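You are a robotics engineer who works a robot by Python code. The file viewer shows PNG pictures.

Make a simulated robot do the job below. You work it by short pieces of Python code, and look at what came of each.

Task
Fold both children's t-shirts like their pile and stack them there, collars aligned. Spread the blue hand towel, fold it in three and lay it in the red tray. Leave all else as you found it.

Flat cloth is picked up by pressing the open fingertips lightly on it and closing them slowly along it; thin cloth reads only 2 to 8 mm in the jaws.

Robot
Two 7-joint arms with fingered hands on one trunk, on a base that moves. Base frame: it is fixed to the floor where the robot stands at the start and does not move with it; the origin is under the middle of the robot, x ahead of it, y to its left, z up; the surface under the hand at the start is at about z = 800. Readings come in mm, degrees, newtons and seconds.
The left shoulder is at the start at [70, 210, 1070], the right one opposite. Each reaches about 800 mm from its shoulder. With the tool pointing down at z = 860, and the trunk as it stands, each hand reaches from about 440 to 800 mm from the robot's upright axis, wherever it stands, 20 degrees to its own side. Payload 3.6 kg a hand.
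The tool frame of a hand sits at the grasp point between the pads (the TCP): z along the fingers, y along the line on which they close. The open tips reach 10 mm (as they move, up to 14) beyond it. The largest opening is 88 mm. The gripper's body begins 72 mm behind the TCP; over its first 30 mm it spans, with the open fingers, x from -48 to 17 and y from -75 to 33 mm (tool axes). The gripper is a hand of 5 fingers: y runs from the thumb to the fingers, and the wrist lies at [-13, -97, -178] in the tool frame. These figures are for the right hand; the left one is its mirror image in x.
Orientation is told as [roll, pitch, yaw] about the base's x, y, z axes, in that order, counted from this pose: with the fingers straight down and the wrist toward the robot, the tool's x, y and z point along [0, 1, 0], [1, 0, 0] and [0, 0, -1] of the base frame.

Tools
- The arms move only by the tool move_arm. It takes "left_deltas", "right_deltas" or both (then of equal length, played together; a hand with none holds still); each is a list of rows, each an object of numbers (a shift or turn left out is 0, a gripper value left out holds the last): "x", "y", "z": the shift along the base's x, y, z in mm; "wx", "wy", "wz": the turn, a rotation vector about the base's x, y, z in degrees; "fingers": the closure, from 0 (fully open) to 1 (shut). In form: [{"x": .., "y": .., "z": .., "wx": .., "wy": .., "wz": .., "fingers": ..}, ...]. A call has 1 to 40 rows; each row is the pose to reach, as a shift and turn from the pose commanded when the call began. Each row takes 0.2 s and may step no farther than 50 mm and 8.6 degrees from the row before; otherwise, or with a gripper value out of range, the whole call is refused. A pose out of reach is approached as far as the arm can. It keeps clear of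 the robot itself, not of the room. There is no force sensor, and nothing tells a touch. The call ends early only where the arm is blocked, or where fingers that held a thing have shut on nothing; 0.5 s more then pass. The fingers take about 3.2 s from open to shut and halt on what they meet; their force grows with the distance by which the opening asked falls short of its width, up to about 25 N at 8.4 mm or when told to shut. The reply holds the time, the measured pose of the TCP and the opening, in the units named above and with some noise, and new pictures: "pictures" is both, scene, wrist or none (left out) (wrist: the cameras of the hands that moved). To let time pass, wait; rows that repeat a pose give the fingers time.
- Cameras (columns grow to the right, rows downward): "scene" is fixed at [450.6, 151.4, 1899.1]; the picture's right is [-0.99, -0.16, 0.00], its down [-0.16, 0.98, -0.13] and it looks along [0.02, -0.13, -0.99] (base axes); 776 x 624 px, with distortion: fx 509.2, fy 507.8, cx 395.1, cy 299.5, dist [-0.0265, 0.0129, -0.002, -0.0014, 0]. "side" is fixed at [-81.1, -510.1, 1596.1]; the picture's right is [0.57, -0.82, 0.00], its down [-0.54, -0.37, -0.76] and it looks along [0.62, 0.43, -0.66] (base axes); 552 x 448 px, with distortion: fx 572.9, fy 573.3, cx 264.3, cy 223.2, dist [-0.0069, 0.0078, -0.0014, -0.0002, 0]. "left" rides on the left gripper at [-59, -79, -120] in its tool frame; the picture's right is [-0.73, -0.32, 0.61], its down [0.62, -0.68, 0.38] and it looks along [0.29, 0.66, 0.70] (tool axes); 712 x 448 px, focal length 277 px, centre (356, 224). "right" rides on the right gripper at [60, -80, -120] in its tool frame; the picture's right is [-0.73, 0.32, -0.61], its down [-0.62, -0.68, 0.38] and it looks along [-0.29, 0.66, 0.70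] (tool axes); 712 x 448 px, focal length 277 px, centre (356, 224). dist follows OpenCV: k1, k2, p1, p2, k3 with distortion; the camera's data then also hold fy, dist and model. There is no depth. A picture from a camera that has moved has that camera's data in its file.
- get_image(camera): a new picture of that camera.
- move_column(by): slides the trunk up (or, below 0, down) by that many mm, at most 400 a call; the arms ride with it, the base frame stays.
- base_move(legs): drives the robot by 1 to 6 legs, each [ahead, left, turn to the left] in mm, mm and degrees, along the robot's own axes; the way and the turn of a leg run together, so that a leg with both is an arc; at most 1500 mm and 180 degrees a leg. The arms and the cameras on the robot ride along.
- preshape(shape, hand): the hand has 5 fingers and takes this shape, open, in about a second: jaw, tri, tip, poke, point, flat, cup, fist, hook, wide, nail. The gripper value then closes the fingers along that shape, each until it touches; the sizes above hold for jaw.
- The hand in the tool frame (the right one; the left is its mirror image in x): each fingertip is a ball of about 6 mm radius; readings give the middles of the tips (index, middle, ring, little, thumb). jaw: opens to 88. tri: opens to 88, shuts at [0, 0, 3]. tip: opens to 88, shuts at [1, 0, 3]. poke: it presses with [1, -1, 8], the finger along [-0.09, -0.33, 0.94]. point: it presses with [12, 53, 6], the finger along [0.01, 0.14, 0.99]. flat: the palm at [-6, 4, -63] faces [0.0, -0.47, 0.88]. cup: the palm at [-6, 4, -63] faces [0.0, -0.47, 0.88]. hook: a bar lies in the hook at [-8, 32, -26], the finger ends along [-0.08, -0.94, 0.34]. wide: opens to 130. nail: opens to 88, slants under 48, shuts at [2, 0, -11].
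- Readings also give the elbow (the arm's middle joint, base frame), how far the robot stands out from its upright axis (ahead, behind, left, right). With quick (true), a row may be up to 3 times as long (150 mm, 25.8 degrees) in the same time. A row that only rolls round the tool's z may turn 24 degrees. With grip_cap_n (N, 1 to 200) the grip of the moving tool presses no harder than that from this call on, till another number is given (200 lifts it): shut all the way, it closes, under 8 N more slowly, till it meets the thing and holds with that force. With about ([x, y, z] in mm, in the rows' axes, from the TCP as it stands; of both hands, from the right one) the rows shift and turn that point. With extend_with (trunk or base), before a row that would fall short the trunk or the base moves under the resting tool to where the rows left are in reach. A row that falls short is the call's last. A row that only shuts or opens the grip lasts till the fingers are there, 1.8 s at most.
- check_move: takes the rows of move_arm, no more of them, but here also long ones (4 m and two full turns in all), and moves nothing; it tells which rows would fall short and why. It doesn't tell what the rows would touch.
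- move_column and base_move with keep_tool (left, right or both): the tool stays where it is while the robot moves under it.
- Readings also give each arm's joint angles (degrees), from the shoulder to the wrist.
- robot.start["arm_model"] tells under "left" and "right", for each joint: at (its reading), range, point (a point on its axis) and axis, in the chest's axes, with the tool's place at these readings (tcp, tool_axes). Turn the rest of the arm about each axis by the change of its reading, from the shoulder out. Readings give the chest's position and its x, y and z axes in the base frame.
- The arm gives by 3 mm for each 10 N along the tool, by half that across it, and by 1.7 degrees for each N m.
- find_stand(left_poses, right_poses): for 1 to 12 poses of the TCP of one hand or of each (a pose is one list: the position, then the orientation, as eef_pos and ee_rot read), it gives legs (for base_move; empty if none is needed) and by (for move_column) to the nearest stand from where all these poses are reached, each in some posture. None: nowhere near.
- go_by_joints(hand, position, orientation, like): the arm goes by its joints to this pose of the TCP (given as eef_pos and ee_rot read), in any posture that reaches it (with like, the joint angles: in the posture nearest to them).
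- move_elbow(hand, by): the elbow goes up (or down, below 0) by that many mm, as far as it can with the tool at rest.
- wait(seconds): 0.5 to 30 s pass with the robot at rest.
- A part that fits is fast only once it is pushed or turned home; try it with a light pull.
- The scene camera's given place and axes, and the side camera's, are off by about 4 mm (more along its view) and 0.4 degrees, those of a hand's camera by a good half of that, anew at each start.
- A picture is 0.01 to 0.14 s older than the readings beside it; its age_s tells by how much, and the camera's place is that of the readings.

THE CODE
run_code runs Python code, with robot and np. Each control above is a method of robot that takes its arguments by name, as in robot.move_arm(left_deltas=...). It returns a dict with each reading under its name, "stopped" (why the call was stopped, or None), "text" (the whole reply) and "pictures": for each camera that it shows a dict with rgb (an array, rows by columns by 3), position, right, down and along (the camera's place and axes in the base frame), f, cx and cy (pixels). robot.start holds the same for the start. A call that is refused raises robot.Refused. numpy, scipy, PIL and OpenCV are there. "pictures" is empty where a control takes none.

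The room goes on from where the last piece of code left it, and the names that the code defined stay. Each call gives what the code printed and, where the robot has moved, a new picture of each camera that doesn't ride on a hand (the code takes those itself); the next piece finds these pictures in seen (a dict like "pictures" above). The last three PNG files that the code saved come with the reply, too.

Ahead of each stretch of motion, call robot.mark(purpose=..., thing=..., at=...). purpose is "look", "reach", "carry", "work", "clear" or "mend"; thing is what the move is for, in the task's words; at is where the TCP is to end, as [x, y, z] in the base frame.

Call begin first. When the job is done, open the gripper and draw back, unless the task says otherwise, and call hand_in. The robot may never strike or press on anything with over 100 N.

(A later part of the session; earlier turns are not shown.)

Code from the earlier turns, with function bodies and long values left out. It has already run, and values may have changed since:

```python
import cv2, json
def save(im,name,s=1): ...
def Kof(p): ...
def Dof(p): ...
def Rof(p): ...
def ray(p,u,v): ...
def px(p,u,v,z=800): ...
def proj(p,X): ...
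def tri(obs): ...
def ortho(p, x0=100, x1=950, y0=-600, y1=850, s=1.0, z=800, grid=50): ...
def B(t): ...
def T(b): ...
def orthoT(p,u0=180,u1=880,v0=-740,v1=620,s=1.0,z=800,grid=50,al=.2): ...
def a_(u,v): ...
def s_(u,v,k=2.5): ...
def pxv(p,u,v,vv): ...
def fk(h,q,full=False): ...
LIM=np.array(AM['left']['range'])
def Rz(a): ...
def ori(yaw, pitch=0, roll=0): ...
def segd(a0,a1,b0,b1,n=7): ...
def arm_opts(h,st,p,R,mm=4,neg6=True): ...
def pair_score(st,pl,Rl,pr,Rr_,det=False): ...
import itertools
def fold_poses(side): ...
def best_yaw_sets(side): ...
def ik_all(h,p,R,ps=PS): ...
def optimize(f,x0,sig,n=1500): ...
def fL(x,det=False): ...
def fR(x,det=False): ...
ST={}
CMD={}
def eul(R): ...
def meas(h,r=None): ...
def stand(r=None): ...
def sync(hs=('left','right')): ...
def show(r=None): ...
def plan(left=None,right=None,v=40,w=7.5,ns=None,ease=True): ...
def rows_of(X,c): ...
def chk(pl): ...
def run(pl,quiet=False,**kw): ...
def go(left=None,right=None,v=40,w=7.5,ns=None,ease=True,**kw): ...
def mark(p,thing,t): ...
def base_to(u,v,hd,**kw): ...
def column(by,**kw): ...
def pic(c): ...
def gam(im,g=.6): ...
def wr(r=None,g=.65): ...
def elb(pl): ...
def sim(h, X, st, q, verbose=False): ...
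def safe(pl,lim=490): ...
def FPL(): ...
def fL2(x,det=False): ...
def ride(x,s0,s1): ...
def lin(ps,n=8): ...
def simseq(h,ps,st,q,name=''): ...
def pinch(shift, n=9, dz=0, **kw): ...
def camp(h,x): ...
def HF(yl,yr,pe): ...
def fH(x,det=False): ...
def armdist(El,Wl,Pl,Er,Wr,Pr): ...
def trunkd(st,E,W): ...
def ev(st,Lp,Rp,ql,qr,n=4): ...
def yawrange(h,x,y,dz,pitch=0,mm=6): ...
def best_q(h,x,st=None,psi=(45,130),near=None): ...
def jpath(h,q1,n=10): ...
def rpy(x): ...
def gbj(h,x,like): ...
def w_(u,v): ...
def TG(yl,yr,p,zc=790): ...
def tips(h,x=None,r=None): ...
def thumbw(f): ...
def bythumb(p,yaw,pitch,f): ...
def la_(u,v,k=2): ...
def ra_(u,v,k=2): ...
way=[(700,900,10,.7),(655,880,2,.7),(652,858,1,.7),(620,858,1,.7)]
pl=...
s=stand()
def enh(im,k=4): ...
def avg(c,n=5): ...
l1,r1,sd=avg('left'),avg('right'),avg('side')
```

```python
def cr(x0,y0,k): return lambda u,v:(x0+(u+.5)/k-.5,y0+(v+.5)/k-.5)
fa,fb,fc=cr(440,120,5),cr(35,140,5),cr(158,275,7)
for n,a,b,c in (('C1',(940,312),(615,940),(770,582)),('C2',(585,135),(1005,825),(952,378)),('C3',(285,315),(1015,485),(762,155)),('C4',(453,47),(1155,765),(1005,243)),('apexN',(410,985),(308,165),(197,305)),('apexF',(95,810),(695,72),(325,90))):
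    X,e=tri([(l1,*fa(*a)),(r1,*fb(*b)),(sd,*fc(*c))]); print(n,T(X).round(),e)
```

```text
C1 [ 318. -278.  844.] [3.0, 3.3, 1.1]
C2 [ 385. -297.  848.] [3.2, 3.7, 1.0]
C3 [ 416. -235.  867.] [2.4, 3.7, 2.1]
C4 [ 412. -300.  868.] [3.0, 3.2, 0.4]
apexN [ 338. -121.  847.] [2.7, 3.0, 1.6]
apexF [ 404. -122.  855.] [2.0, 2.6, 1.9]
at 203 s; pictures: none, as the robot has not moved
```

```python
pl=plan(left=[(410,-20,1060,-35,0,0,.55),(420,60,1080,-45,10,0,.6)],right=[(365,-280,960,55,6,0,.55),(352,-268,885,72,15,0,.6)],v=30)
if safe(pl,500):
    mark('reach','orange t-shirt',(352,-268,885))
    r=run(pl,pictures='wrist'); r1=r['pictures']['right']; print(tips('right'))
    im=gam(r1['rgb'],.7).copy()
    for p in ((318,-278,844),(385,-297,848),(344,-297,838),(360,-238,858)):
        q=proj(r1,B(p))[0]; cv2.circle(im,(int(q[0]),int(q[1])),3,(0,255,0),1)
    save(im,'a.png',2)
```

```text
left margin 15.0 elbow v 201.0 359.0 z 1281.0 wrist u/v 340.0 -53.0 158.0 q [ 121.   68. -124.  115.   92.  -34.    8.]
right margin 14.0 elbow v -573.0 -555.0 z 1104.0 wrist u/v 333.0 -405.0 -347.0 q [ 54.  52. -76.  97. 109. -40. -58.]
check: 9 rows; every row is in reach
t 206.2 stopped None stand [-113.1 -104.    -5.9 1222.7]
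  left [ 420.5   60.  1079.8  -45.    10.     0.1] err [ 0.5 -0.  -0.2] gap 53.5 q [ 119   68 -120  117   90  -36   10] elb [ 132.  364. 1275.]
  right [ 351.6 -267.4  885.6   71.8   14.9    0.1] err [-0.4  0.6  0.6] gap 52.8 q [ 52  53 -74  99 108 -40 -56] elb [  81. -561. 1103.]
[[ 356.3 -235.3  891.4]
 [ 370.1 -240.1  891.1]
 [ 383.4 -244.3  894.6]
 [ 394.7 -249.6  903.9]
 [ 341.4 -297.9  873.7]]
at 206 s; pictures: scene, side, a.png
```

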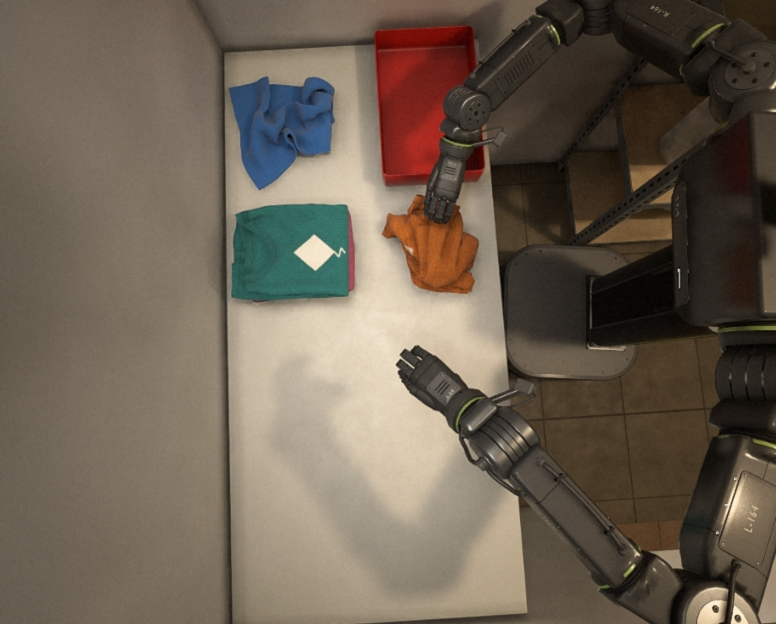

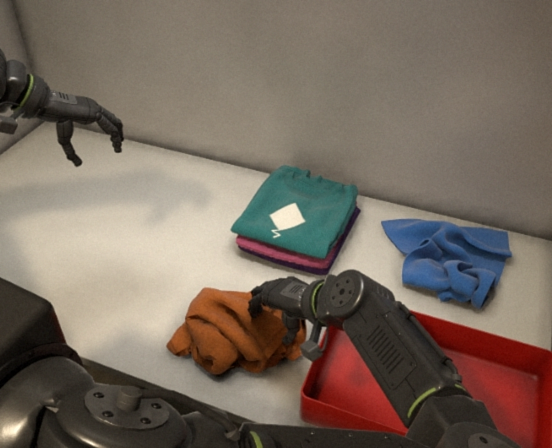

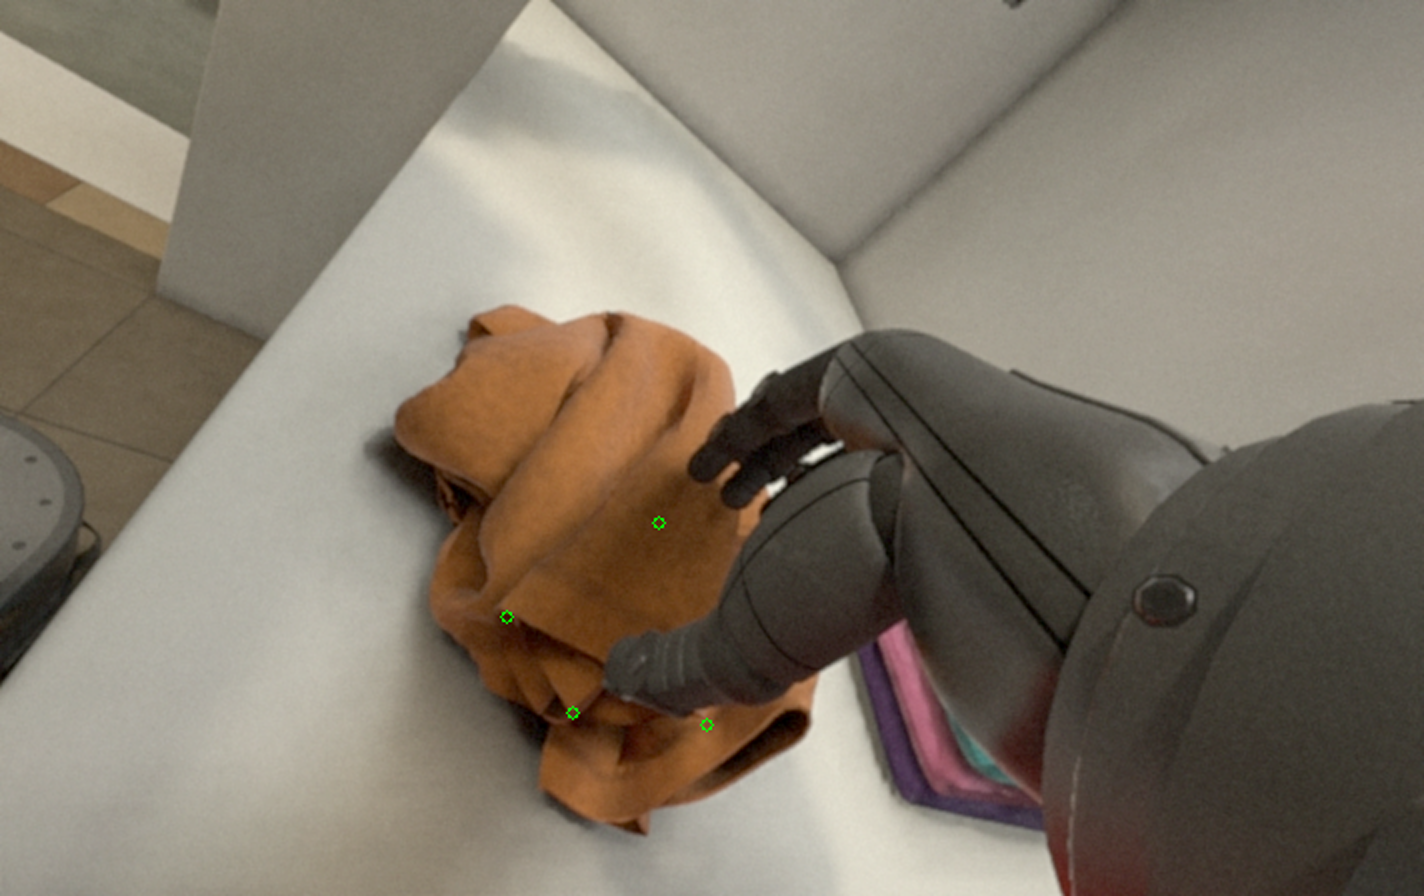

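```python
pl=plan(right=[(339,-266,866,72,18,0,.6),(338,-264,850,72,20,0,.62),(339,-261,852,72,20,0,.82),(339,-261,855,72,20,0,1),(339,-261,855,72,20,0,1)],ns=[2,2,4,4,2],ease=False)
if safe(pl,500):
    mark('work','orange t-shirt',(339,-261,855))
    r=run(pl,pictures='wrist',grip_cap_n=15); print(r['right_fingertips']); save(gam(r['pictures']['right']['rgb'],.6),'a.png',2)
```

```text
right margin 43.0 elbow v -561.0 -556.0 z 1080.0 wrist u/v 311.0 -412.0 -408.0 q [ 47.  52. -74.  95. 117. -36. -70.]
check: 14 rows; every row is in reach
t 210.2 stopped None stand [-113.1 -104.    -5.9 1223.1]
  left [ 420.6   59.9 1079.6  -45.    10.     0.1] err [ 0.6 -0.1 -0.4] gap 53.5 q [ 118   68 -120  117   90  -36   10] elb [ 132.  364. 1275.]
  right [ 338.8 -260.3  855.2   71.9   20.1    0. ] err [-0.2  0.7  0.2] gap 6.8 q [ 45  53 -72  97 116 -35 -69] elb [  66. -558. 1082.]
[[5.3, 10.5, 2.9], [-9.1, 8.0, 3.3], [-23.3, 5.6, 0.5], [-36.2, 5.5, -10.2], [2.0, -3.3, 0.0]]
at 211 s; pictures: scene, side, a.png
```

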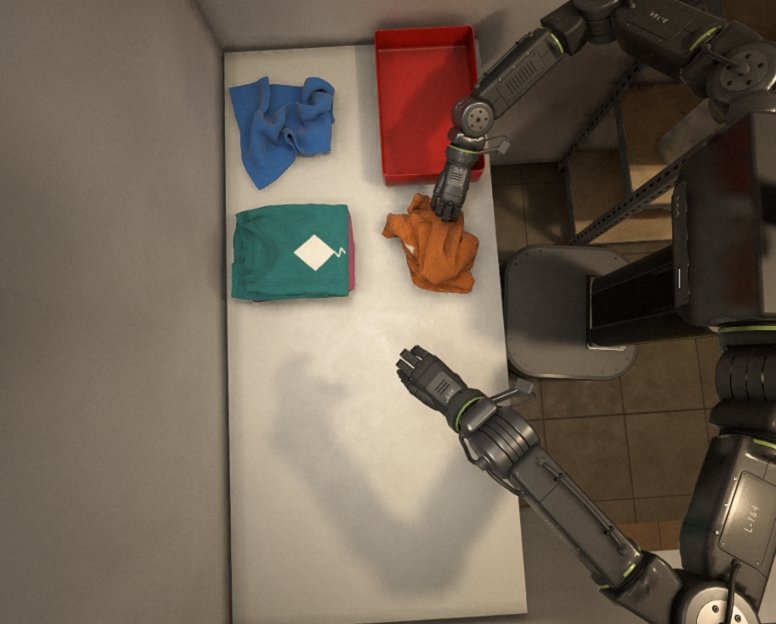

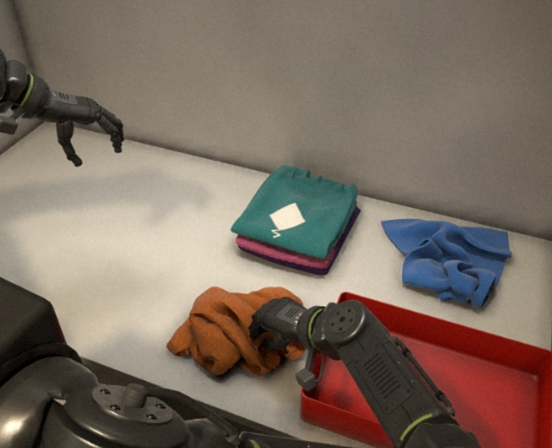

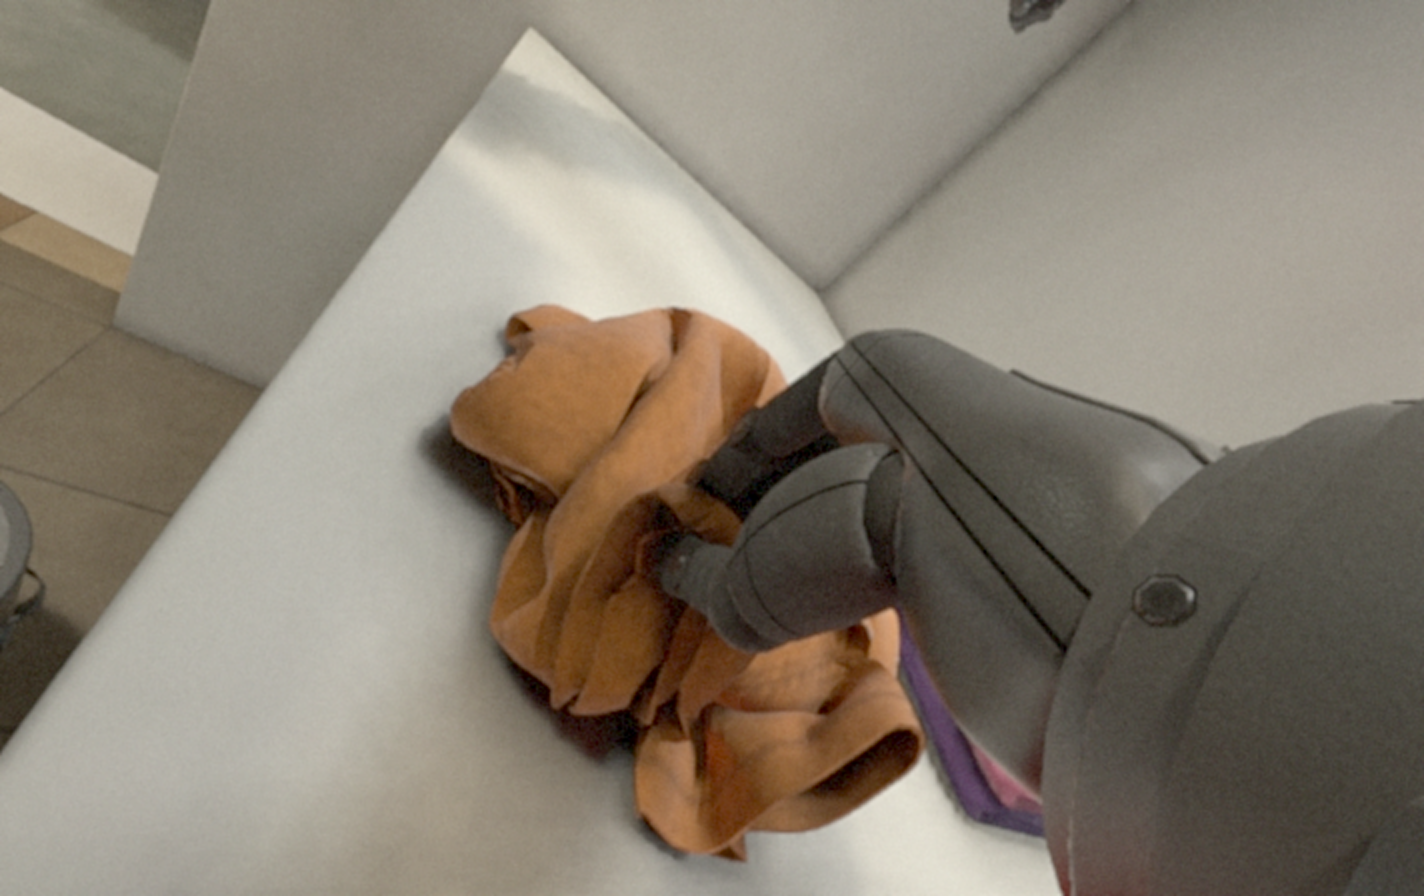

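```python
pl=plan(right=[(350,-235,950,68,25,0,1),(385,-170,1120,55,42,0,1),(420,-130,1260,45,55,0,1)],left=[(420,80,1075,-45,14,0,.6),(415,110,1060,-45,20,0,.6),(410,130,1050,-45,25,0,.6)],v=35)
if safe(pl,500):
    mark('work','orange t-shirt',(420,20,1440))
    r=run(pl); column(178); print(ST['r']['trunk travel left (down, up)'])
    wr(g=.7)
```

```text
left margin 1.0 elbow v 361.0 397.0 z 1220.0 wrist u/v 338.0 163.0 254.0 q [  95.   87. -105.  116.  110.  -21.  -27.]
right margin 25.0 elbow v -575.0 -489.0 z 1090.0 wrist u/v 304.0 -406.0 -281.0 q [ 62.  32. -45. 117.  45. -39.  28.]
check: 14 rows; every row is in reach
t 214.8 stopped None stand [-113.1 -104.    -5.9 1222.4]
  left [ 409.8  130.7 1049.7  -44.9   25.    -0.2] err [-0.2  0.7 -0.3] gap 53.5 q [ 109   87 -120  118  109  -20  -26] elb [  53.  401. 1222.]
  right [ 419.8 -129.7 1259.6   45.1   54.9    0.2] err [-0.2  0.3 -0.4] gap 5.7 q [ 67  37 -51 119  42 -36  36] elb [ 165. -507. 1139.]
t 218.0 stopped None stand [-113.1 -104.    -5.9 1400.7]
  left [ 411.   130.4 1227.   -44.9   25.    -0.2] err [0. 0. 0.] gap 53.5 q [ 112   87 -123  118  109  -20  -26] elb [  54.  401. 1402.]
  right [ 420.5 -129.8 1436.8   45.    54.9    0.2] err [0. 0. 0.] gap 5.7 q [ 68  38 -51 119  42 -35  37] elb [ 164. -510. 1320.]
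[-937.0, 3.0]
at 219 s; pictures: scene, side, w.png
```

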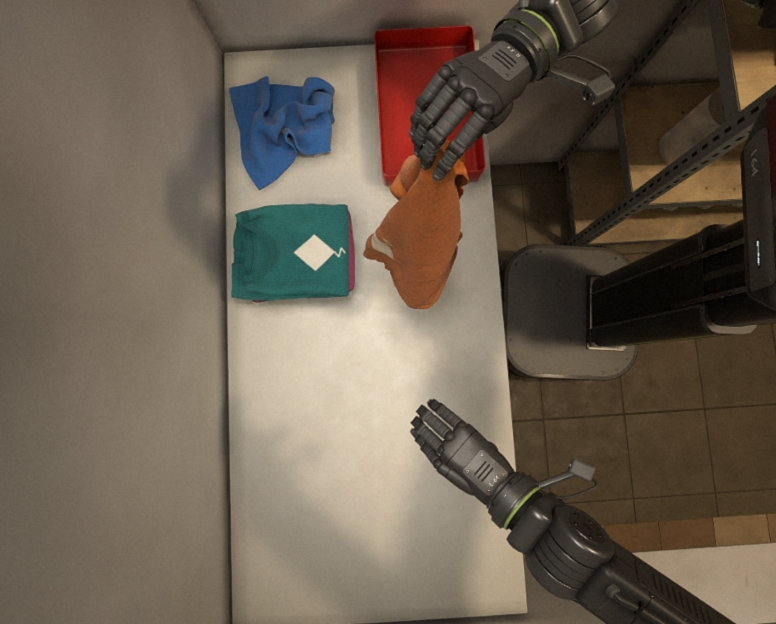

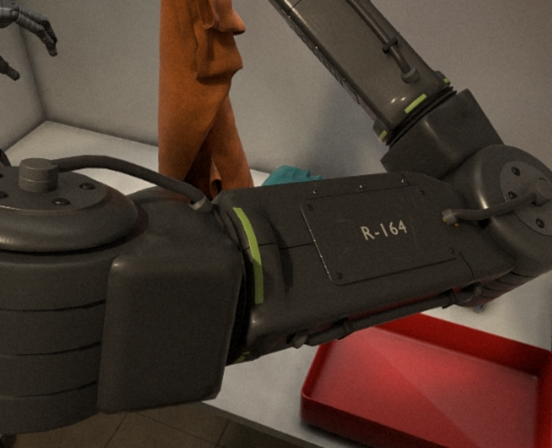

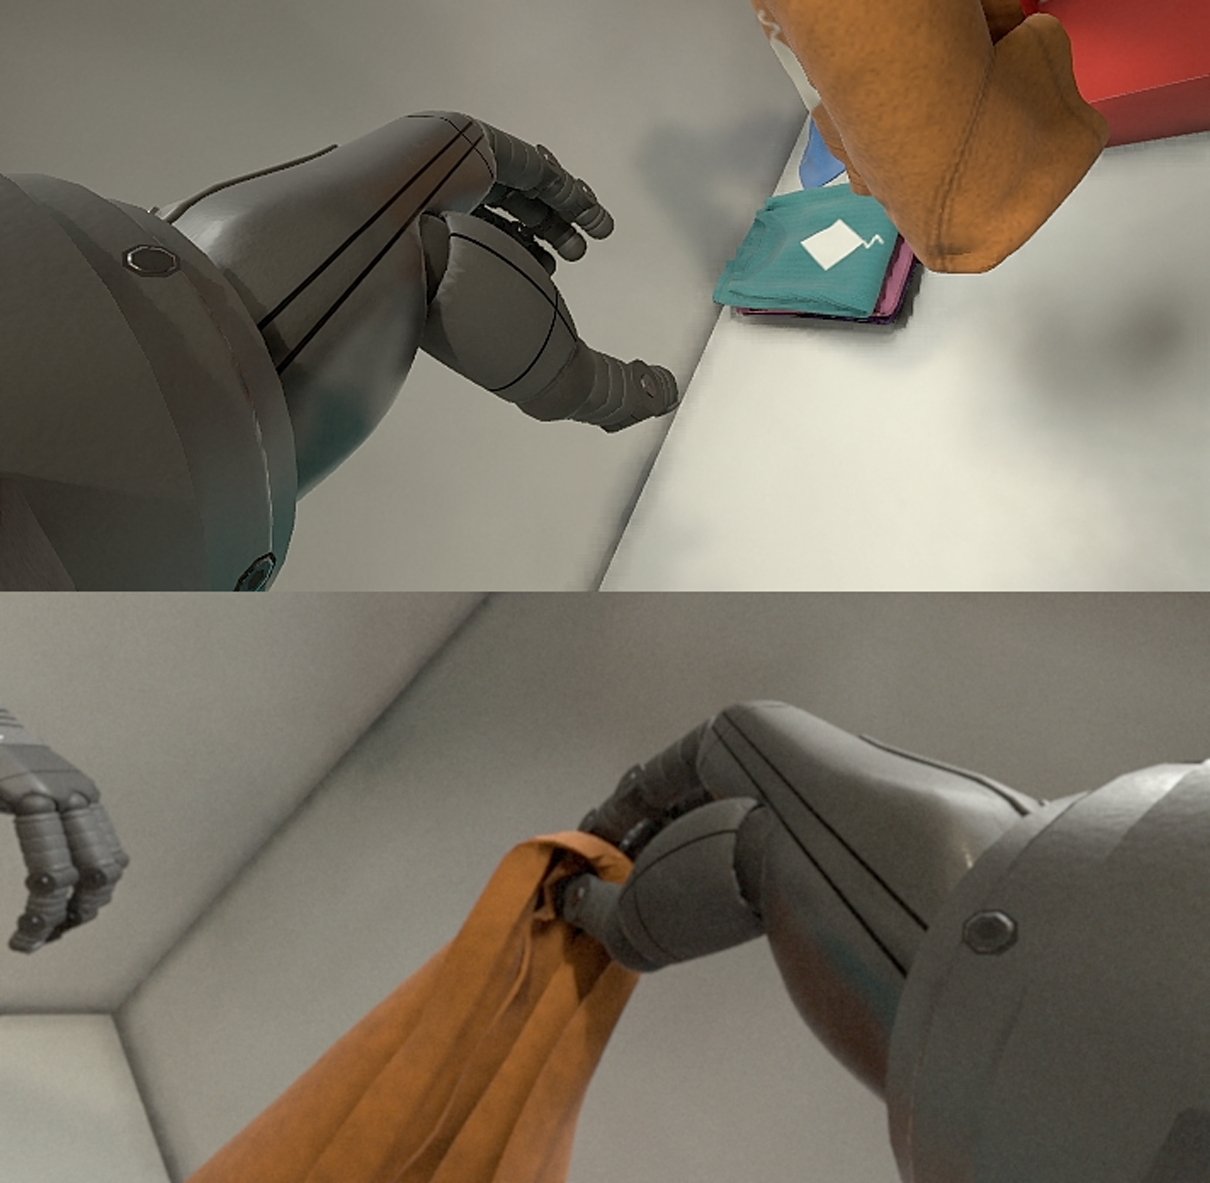

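```python
l1,r1,sd,sc=avg('left',3),avg('right',3),avg('side',3),avg('scene',3)
save(gam(l1['rgb'][:280,330:],.7),'a.png',3); save(enh(sd['rgb'][:230,120:300],5),'b.png'); save(enh(sc['rgb'][110:330,340:500],5),'c.png')
```

```text
at 221 s; pictures: a.png, b.png, c.png
```

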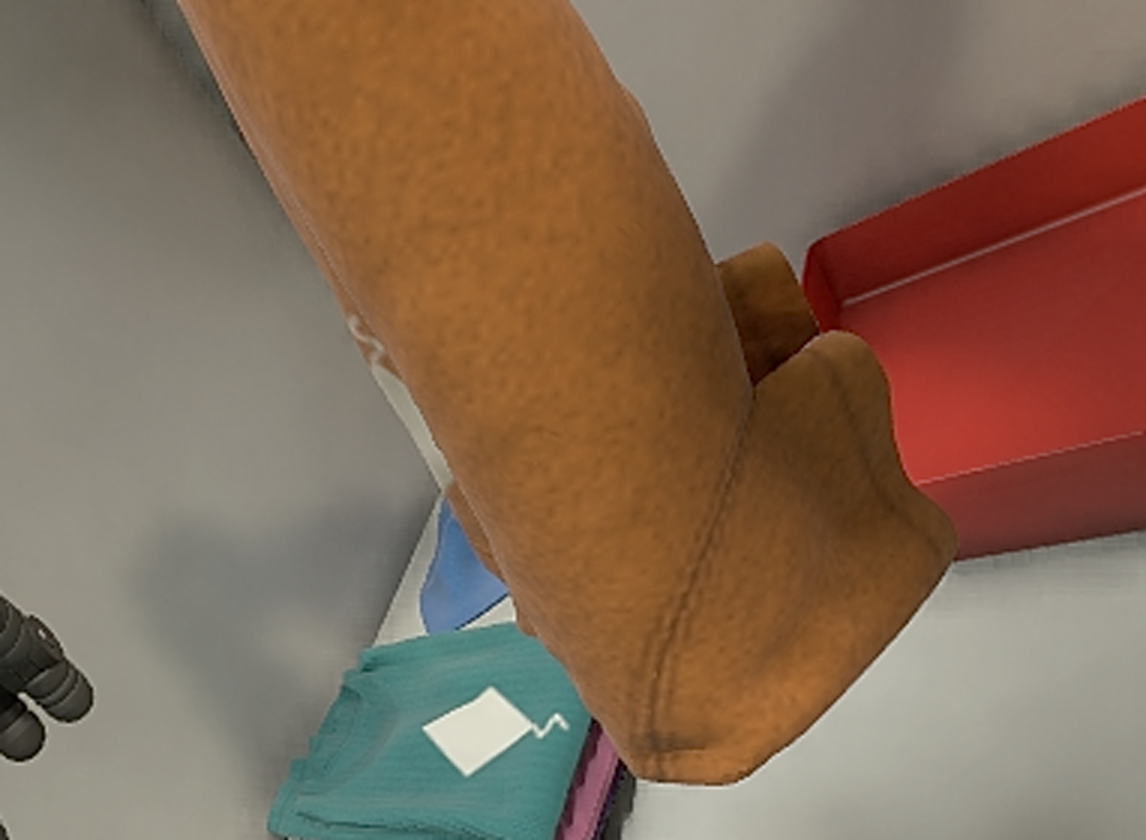

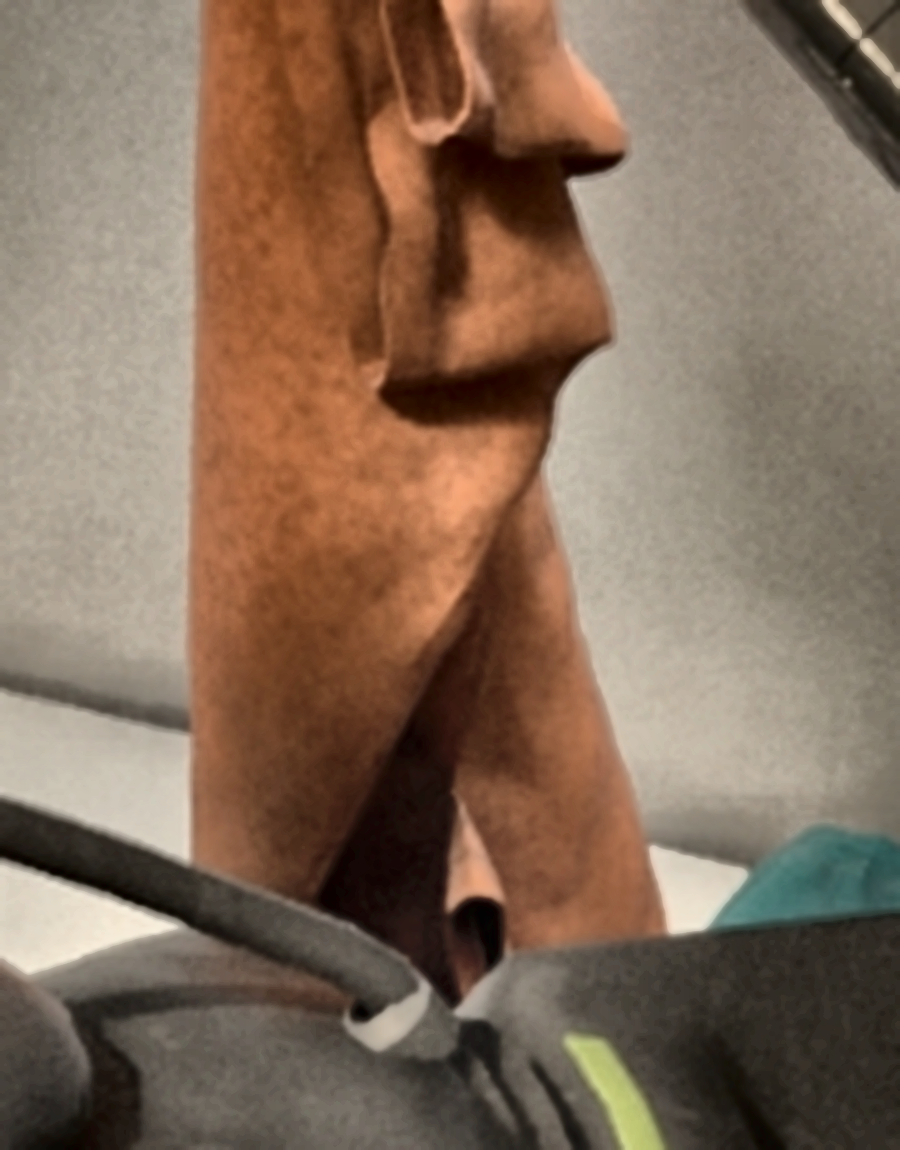

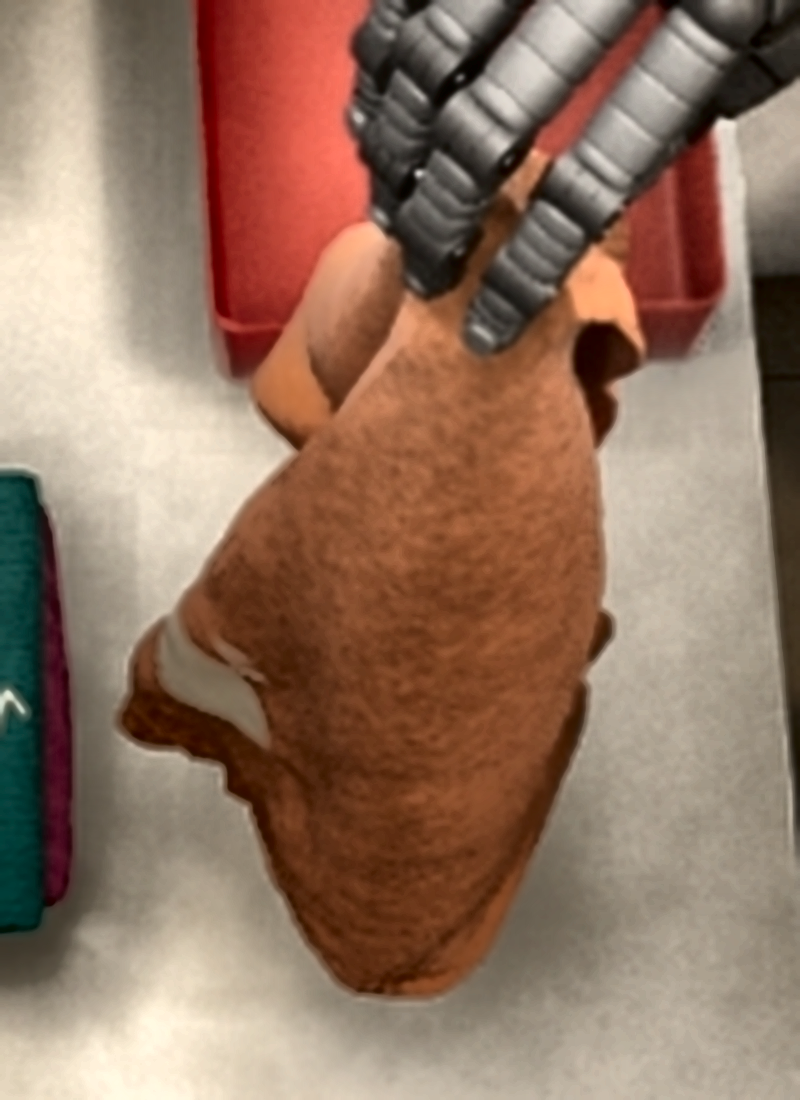

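```python
l1,sc=pic('left'),pic('scene')
fa,fc=cr(330,0,3),cr(340,110,5)
for n,a,c in (('shoulderR',(648,775),(385,992)),('sleevetip',(955,545),(585,690)),('printTop',(450,490),(268,745)),('printBot',(378,365),(225,660))):
    X,e=tri([(l1,*fa(*a)),(sc,*fc(*c))]); print(n,T(X).round(),e)
save(gam(l1['rgb'][:280,330:],.7),'a.png',2)
print(T(l1['position']).round())
```

```text
shoulderR [ 433.  -46. 1009.] [5.4, 5.4]
sleevetip [ 354. -156.  999.] [4.0, 4.0]
printTop [ 472. -111. 1123.] [7.1, 7.1]
printBot [ 481. -128. 1179.] [3.2, 3.2]
[ 281.  175. 1302.]
at 221 s; pictures: a.png
```

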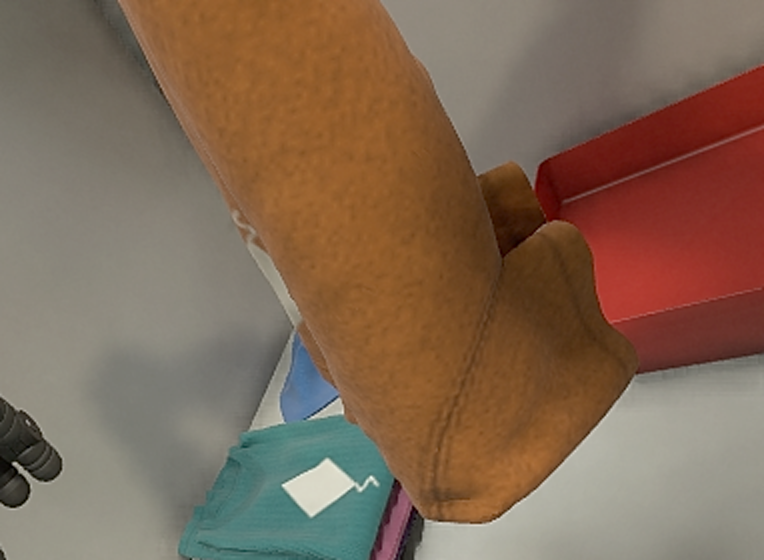

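```python
show()
ps=pic('scene'); pd=pic('side'); pl_=pic('left')
save(ps['rgb'],'a.png',1.5); save(pd['rgb'],'b.png',2); save(pl_['rgb'],'c.png',1.5)
```

```text
t 218.0 stopped None stand [-113.1 -104.    -5.9 1400.7]
  left [ 411.   130.4 1227.   -44.9   25.    -0.2] err [0. 0. 0.] gap 53.5 q [ 112   87 -123  118  109  -20  -26] elb [  54.  401. 1402.]
  right [ 420.5 -129.8 1436.8   45.    54.9    0.2] err [0. 0. 0.] gap 5.7 q [ 68  38 -51 119  42 -35  37] elb [ 164. -510. 1320.]
at 221 s; pictures: a.png, b.png, c.png
```

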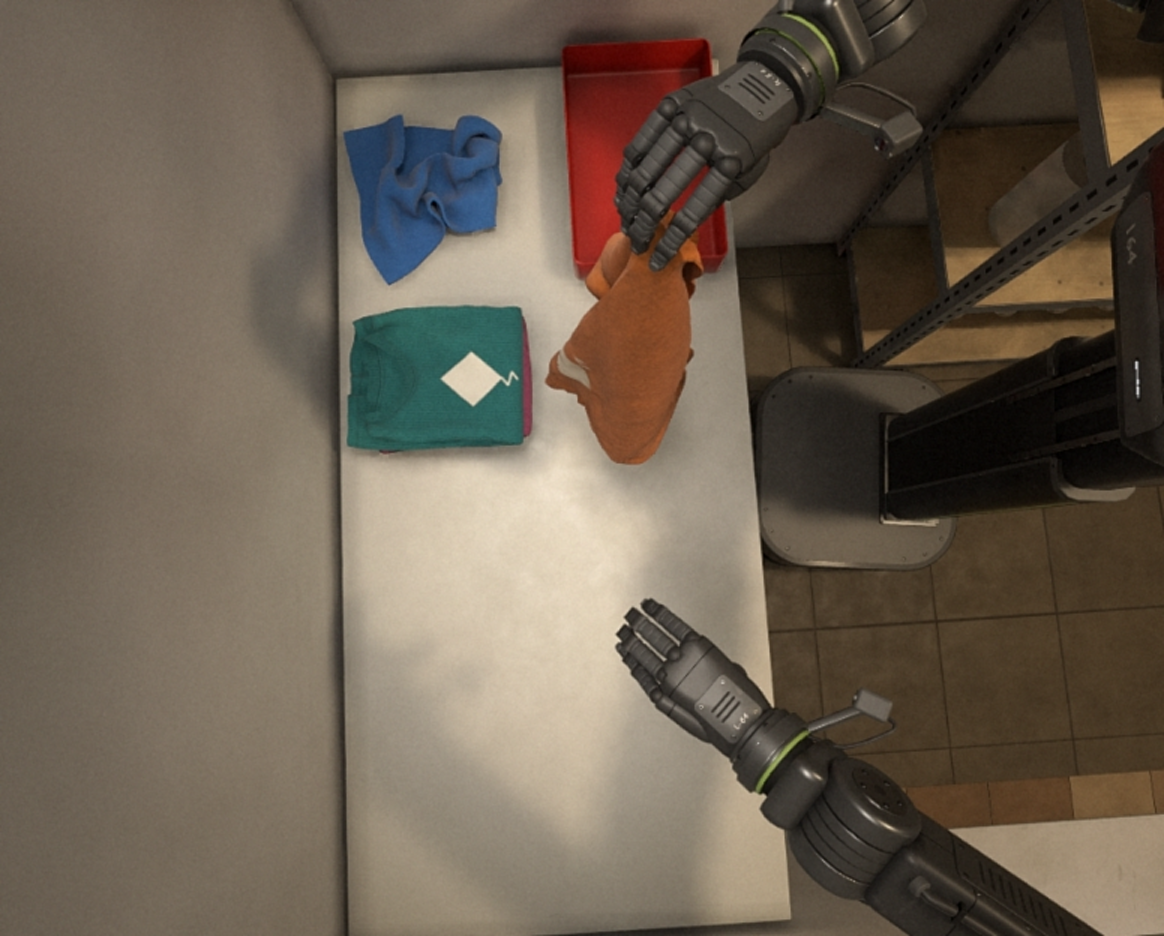

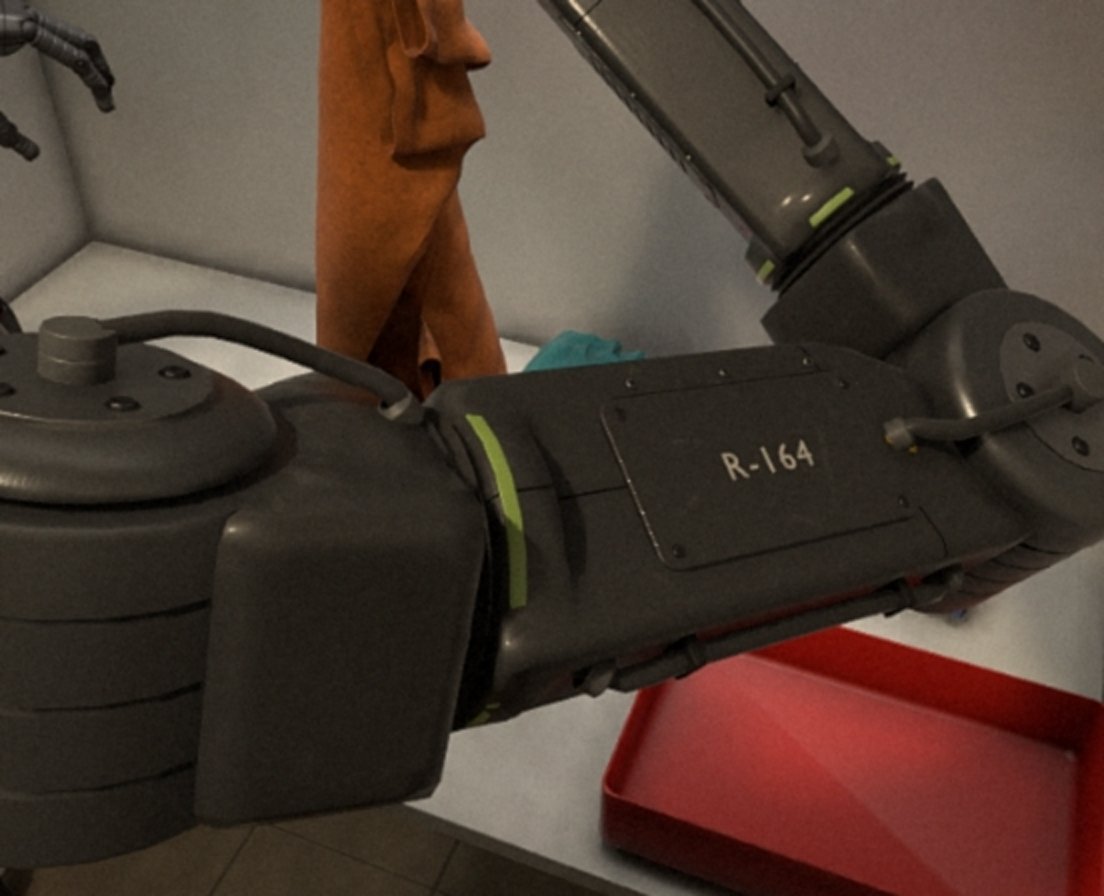

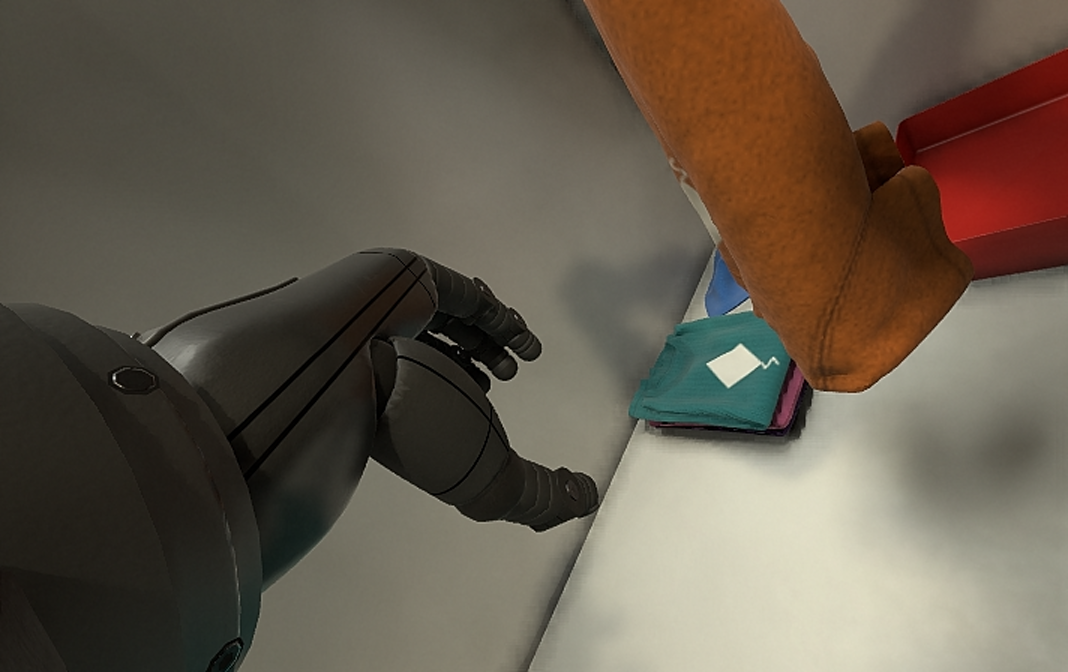

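```python
print(LIM)
pr_=pic('right'); save(gam(pr_['rgb']),'a.png',1.5)
pa=avg('left',5); save(gam(pa['rgb'][60:300,420:680]),'b.png',4)
pb=avg('scene',5); save(gam(pb['rgb'][130:330,340:500]),'c.png',5)
```

```text
[[ -66.  170.]
 [ -23.  147.]
 [-147.  147.]
 [   2.  144.]
 [-164.  164.]
 [ -81.   81.]
 [-172.  172.]]
at 221 s; pictures: a.png, b.png, c.png
```

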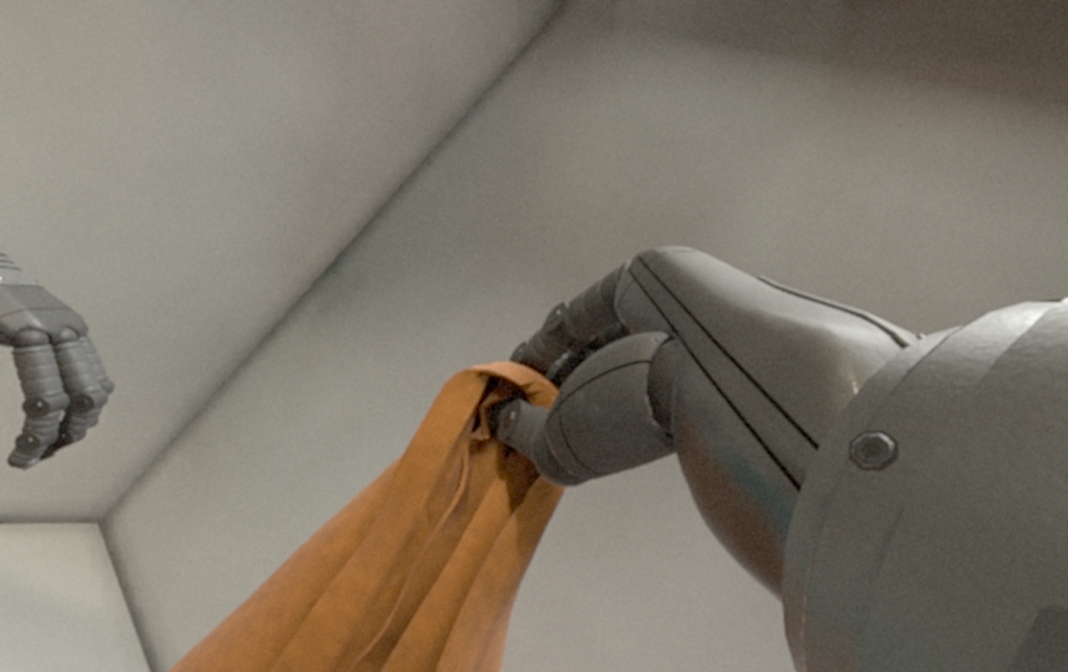

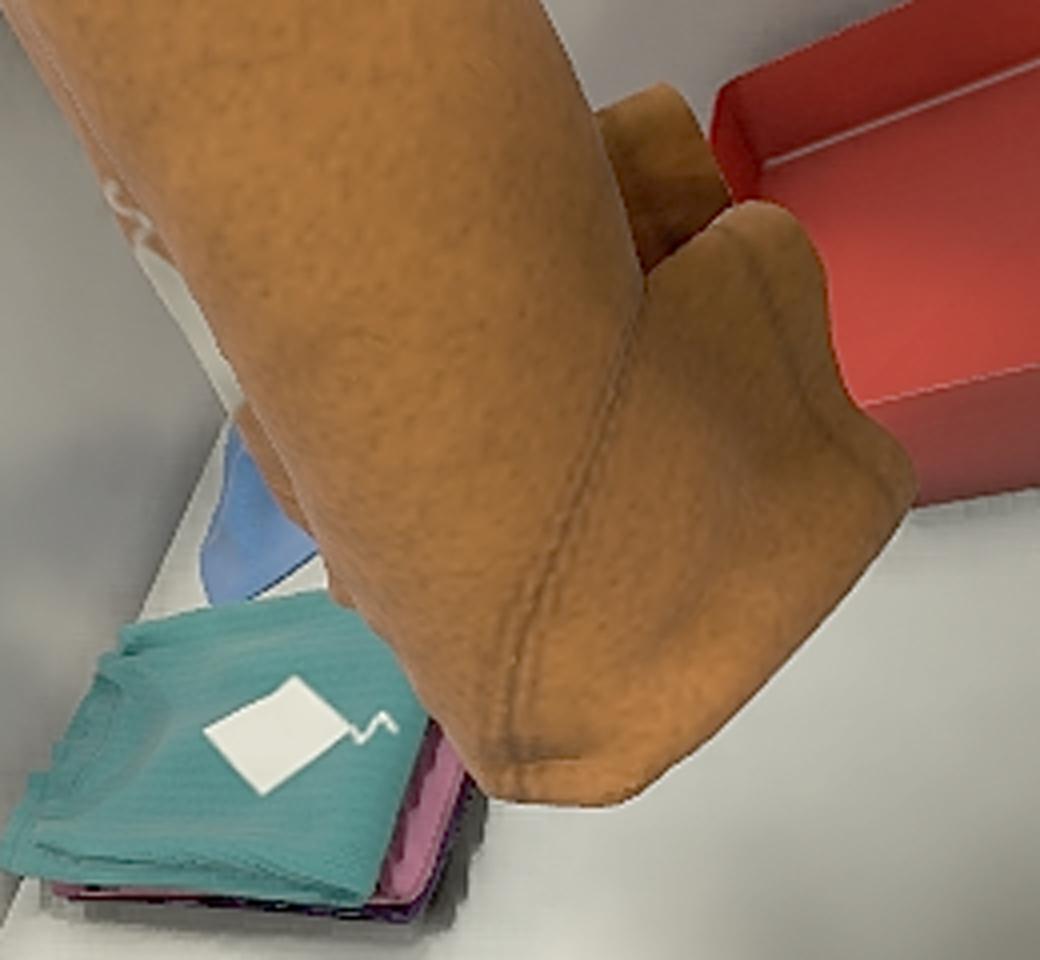

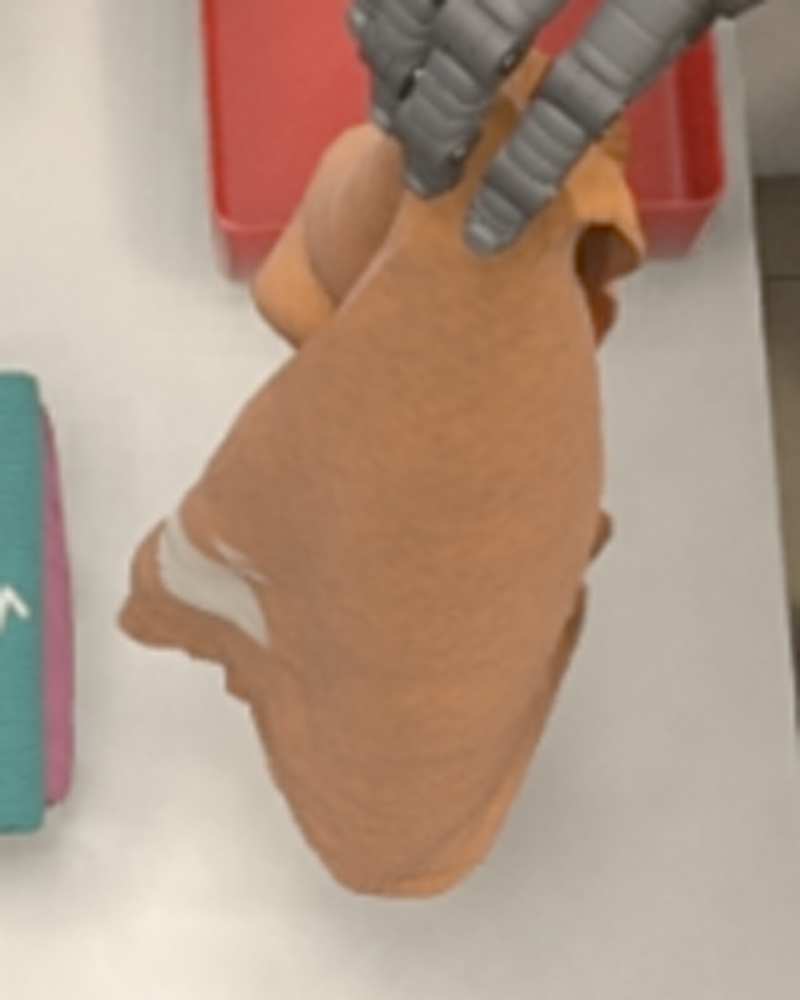

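```python
s0=stand(); ql0=np.array(ST['r']['left_joint angles']); qr0=np.array(ST['r']['right_joint angles'])
res=[]
for u0,v0,hd,zc in itertools.product([-110,-70],[-40,0,40],[-6,0,6],[1290,1340]):
    st=np.array([u0,v0,hd,zc],float)
    la=ride(CMD['left'],s0,st); ra=ride(CMD['right'],s0,st)
    Lp=[la,[400,300,1100,-35,20,0],[390,310,1050,-30,15,0],[380,310,1000,-25,10,0],[380,310,980,-25,10,0]]
    Rp=[ra,[350,70,1250,45,50,0],[430,70,1110,40,45,0],[560,70,980,30,40,0],[660,70,900,25,40,0]]
    e=ev(st,Lp,Rp,ql0,qr0)
    if e: res.append((e[0],st,e[1],e[2].round(),e[3].round()))
for r_ in sorted(res,key=lambda a:-a[0])[:8]: print(r_)
for st in [(-110,0,0,1290),(-70,40,0,1290),(-110,60,0,1290),(-110,60,-6,1290)]:
    print(st,pair_score(st,[400,200,811],ori(-10,2),[400,-30,811],ori(10,2),True))
```

```text
(np.float64(-8.279713922187588), array([ -70.,    0.,    6., 1290.]), {'ml': 25, 'mr': -1, 'wall': -24, 'arm': 239, 'trunk': 98, 'low': 182}, array([ 52.,  76., -77., 116.,  54., -28.,  23.]), array([ 47., -13.,   2.,  20., -48.,  11.,  35.]))
(np.float64(-21.61304725552092), array([ -70.,   40.,    6., 1290.]), {'ml': 22, 'mr': -5, 'wall': -64, 'arm': 239, 'trunk': 94, 'low': 173}, array([ 61.,  72., -87., 119.,  42., -31.,  38.]), array([ 41.,  -2., -25.,  35., -35.,   4.,  50.]))
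 L [ 16.  35. -41.  91.  18. -48.  32.] [  53.  373. 1046.] psi -180.0 126.0 174.0 | R [  67.   19. -117.   84.   18.  -50.   99.] [ 227. -283. 1161.] psi 54.0 78.0 168.0 d 186.0
(-110, 0, 0, 1290) 29.534605962238373
 L [  7.  30. -35. 100.   9. -54.  32.] [  56.  388. 1020.] psi -180.0 138.0 174.0 | R [  66.   28. -119.   96.   11.  -54.  102.] [ 250. -289. 1161.] psi 54.0 78.0 174.0 d 186.0
(-70, 40, 0, 1290) 26.845735539408295
 L [ 16.  26. -40.  91.  10. -53.  33.] [  58.  389. 1024.] psi 48.0 138.0 174.0 | R [  65.   29. -114.   89.   15.  -47.   95.] [ 207. -275. 1161.] psi 54.0 78.0 174.0 d 186.0
(-110, 60, 0, 1290) 27.744052264671268
 L [  8.  29. -32.  96.   9. -54.  33.] [  59.  391. 1021.] psi -180.0 138.0 174.0 | R [  67.   21. -116.   83.   18.  -44.   92.] [ 191. -268. 1160.] psi 54.0 78.0 168.0 d 186.0
(-110, 60, -6, 1290) 27.283467043878005
at 221 s; pictures: none, as the robot has not moved
```

```python
res=[]
for u0,v0,hd,zc in itertools.product([-70,-40],[40,80],[-6,0,6],[1230,1270,1310]):
    st=np.array([u0,v0,hd,zc],float)
    ra=ride(CMD['right'],s0,st); lw=[400,330,1010,-25,15,0]
    q,m,E=best_q('left',lw,st,psi=(110,140))
    Lp=[lw]*5
    Rp=[ra,[360,95,1250,45,50,0],[440,95,1110,40,45,0],[570,95,980,30,42,0],[660,95,910,25,42,0]]
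    e=ev(st,Lp,Rp,q,qr0)
    g=pair_score(st,[400,220,811],ori(-10,2),[400,-10,811],ori(10,2))
    if e: res.append((min(e[0],g),g,st,e[1],q.round(),e[3].round()))
for r_ in sorted(res,key=lambda a:-a[0])[:10]: print(r_)
```

```text
(np.float64(0.46200448703825714), np.float64(19.49760189861346), array([ -70.,   40.,    6., 1230.]), {'ml': 13, 'mr': 0, 'wall': 15, 'arm': 231, 'trunk': 107, 'low': 139}, array([ 13.,  41.,  -2., 121.,  55., -71.,  -4.]), array([ 47.,   9., -54.,  53., -32., -14.,  76.]))
(np.float64(-0.9156028439576289), np.float64(22.280268193941502), array([ -70.,   40.,    6., 1270.]), {'ml': 14, 'mr': 0, 'wall': 43, 'arm': 230, 'trunk': 107, 'low': 148}, array([  8.,  39.,  -3., 119.,  53., -66.,  -8.]), array([ 42.,  -1., -33.,  41., -64.,  -3.,  85.]))
(np.float64(-1.5205673046324744), np.float64(21.966053288232843), array([ -70.,   80.,    0., 1270.]), {'ml': 17, 'mr': 0, 'wall': -4, 'arm': 230, 'trunk': 118, 'low': 159}, array([ -0.,  44.,  -0., 126.,  48., -63.,   2.]), array([ 46.,  -4., -34.,  33., -23.,   4.,  44.]))
(np.float64(-4.041314665010901), np.float64(27.745472748024646), array([ -70.,   80.,    6., 1310.]), {'ml': 20, 'mr': -4, 'wall': 19, 'arm': 229, 'trunk': 100, 'low': 175}, array([  6.,  37., -11., 119.,  45., -61.,  -5.]), array([ 41.,  -4., -12.,  31., -44.,  11.,  47.]))
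(np.float64(-4.056434445965749), np.float64(22.47818071895096), array([ -70.,   80.,    6., 1270.]), {'ml': 14, 'mr': -4, 'wall': 10, 'arm': 230, 'trunk': 103, 'low': 145}, array([ 10.,  38., -10., 122.,  47., -67.,  -1.]), array([ 40.,   6., -35.,  48., -16.,  -2.,  42.]))
(np.float64(-4.790993030661923), np.float64(15.002702919089018), array([ -40.,   40.,    6., 1230.]), {'ml': 16, 'mr': -4, 'wall': -1, 'arm': 231, 'trunk': 77, 'low': 146}, array([  6.,  52.,  -2., 127.,  59., -64.,   2.]), array([ 49.,  17., -66.,  65., -32., -24.,  87.]))
(np.float64(-5.420002326847452), np.float64(23.849584651756707), array([ -70.,   40.,    0., 1270.]), {'ml': 21, 'mr': 2, 'wall': -16, 'arm': 230, 'trunk': 110, 'low': 167}, array([ -5.,  60.,  -0., 123.,  58., -49.,   5.]), array([ 52., -14., -18.,  16., -20.,  11.,  25.]))
(np.float64(-5.912861029152585), np.float64(16.288072115439817), array([ -70.,   80.,    6., 1230.]), {'ml': 12, 'mr': -2, 'wall': -17, 'arm': 219, 'trunk': 103, 'low': 136}, array([ 16.,  40.,  -9., 125.,  49., -72.,   3.]), array([ 45.,  15., -51.,  58., -23., -12.,  66.]))
(np.float64(-6.290953073694084), np.float64(25.096912970614078), array([ -40.,   40.,    6., 1310.]), {'ml': 22, 'mr': -6, 'wall': 37, 'arm': 229, 'trunk': 77, 'low': 186}, array([ -3.,  42.,  -2., 121.,  52., -58.,  -9.]), array([ 43.,   6., -57.,  43., -83., -14., 127.]))
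(np.float64(-6.306748428756805), np.float64(17.725878241823885), array([ -40.,   40.,    6., 1270.]), {'ml': 17, 'mr': -6, 'wall': 26, 'arm': 230, 'trunk': 77, 'low': 160}, array([  1.,  44.,  -0., 125.,  55., -63.,  -5.]), array([ 42.,  10., -56.,  56., -48., -16.,  92.]))
at 221 s; pictures: none, as the robot has not moved
```

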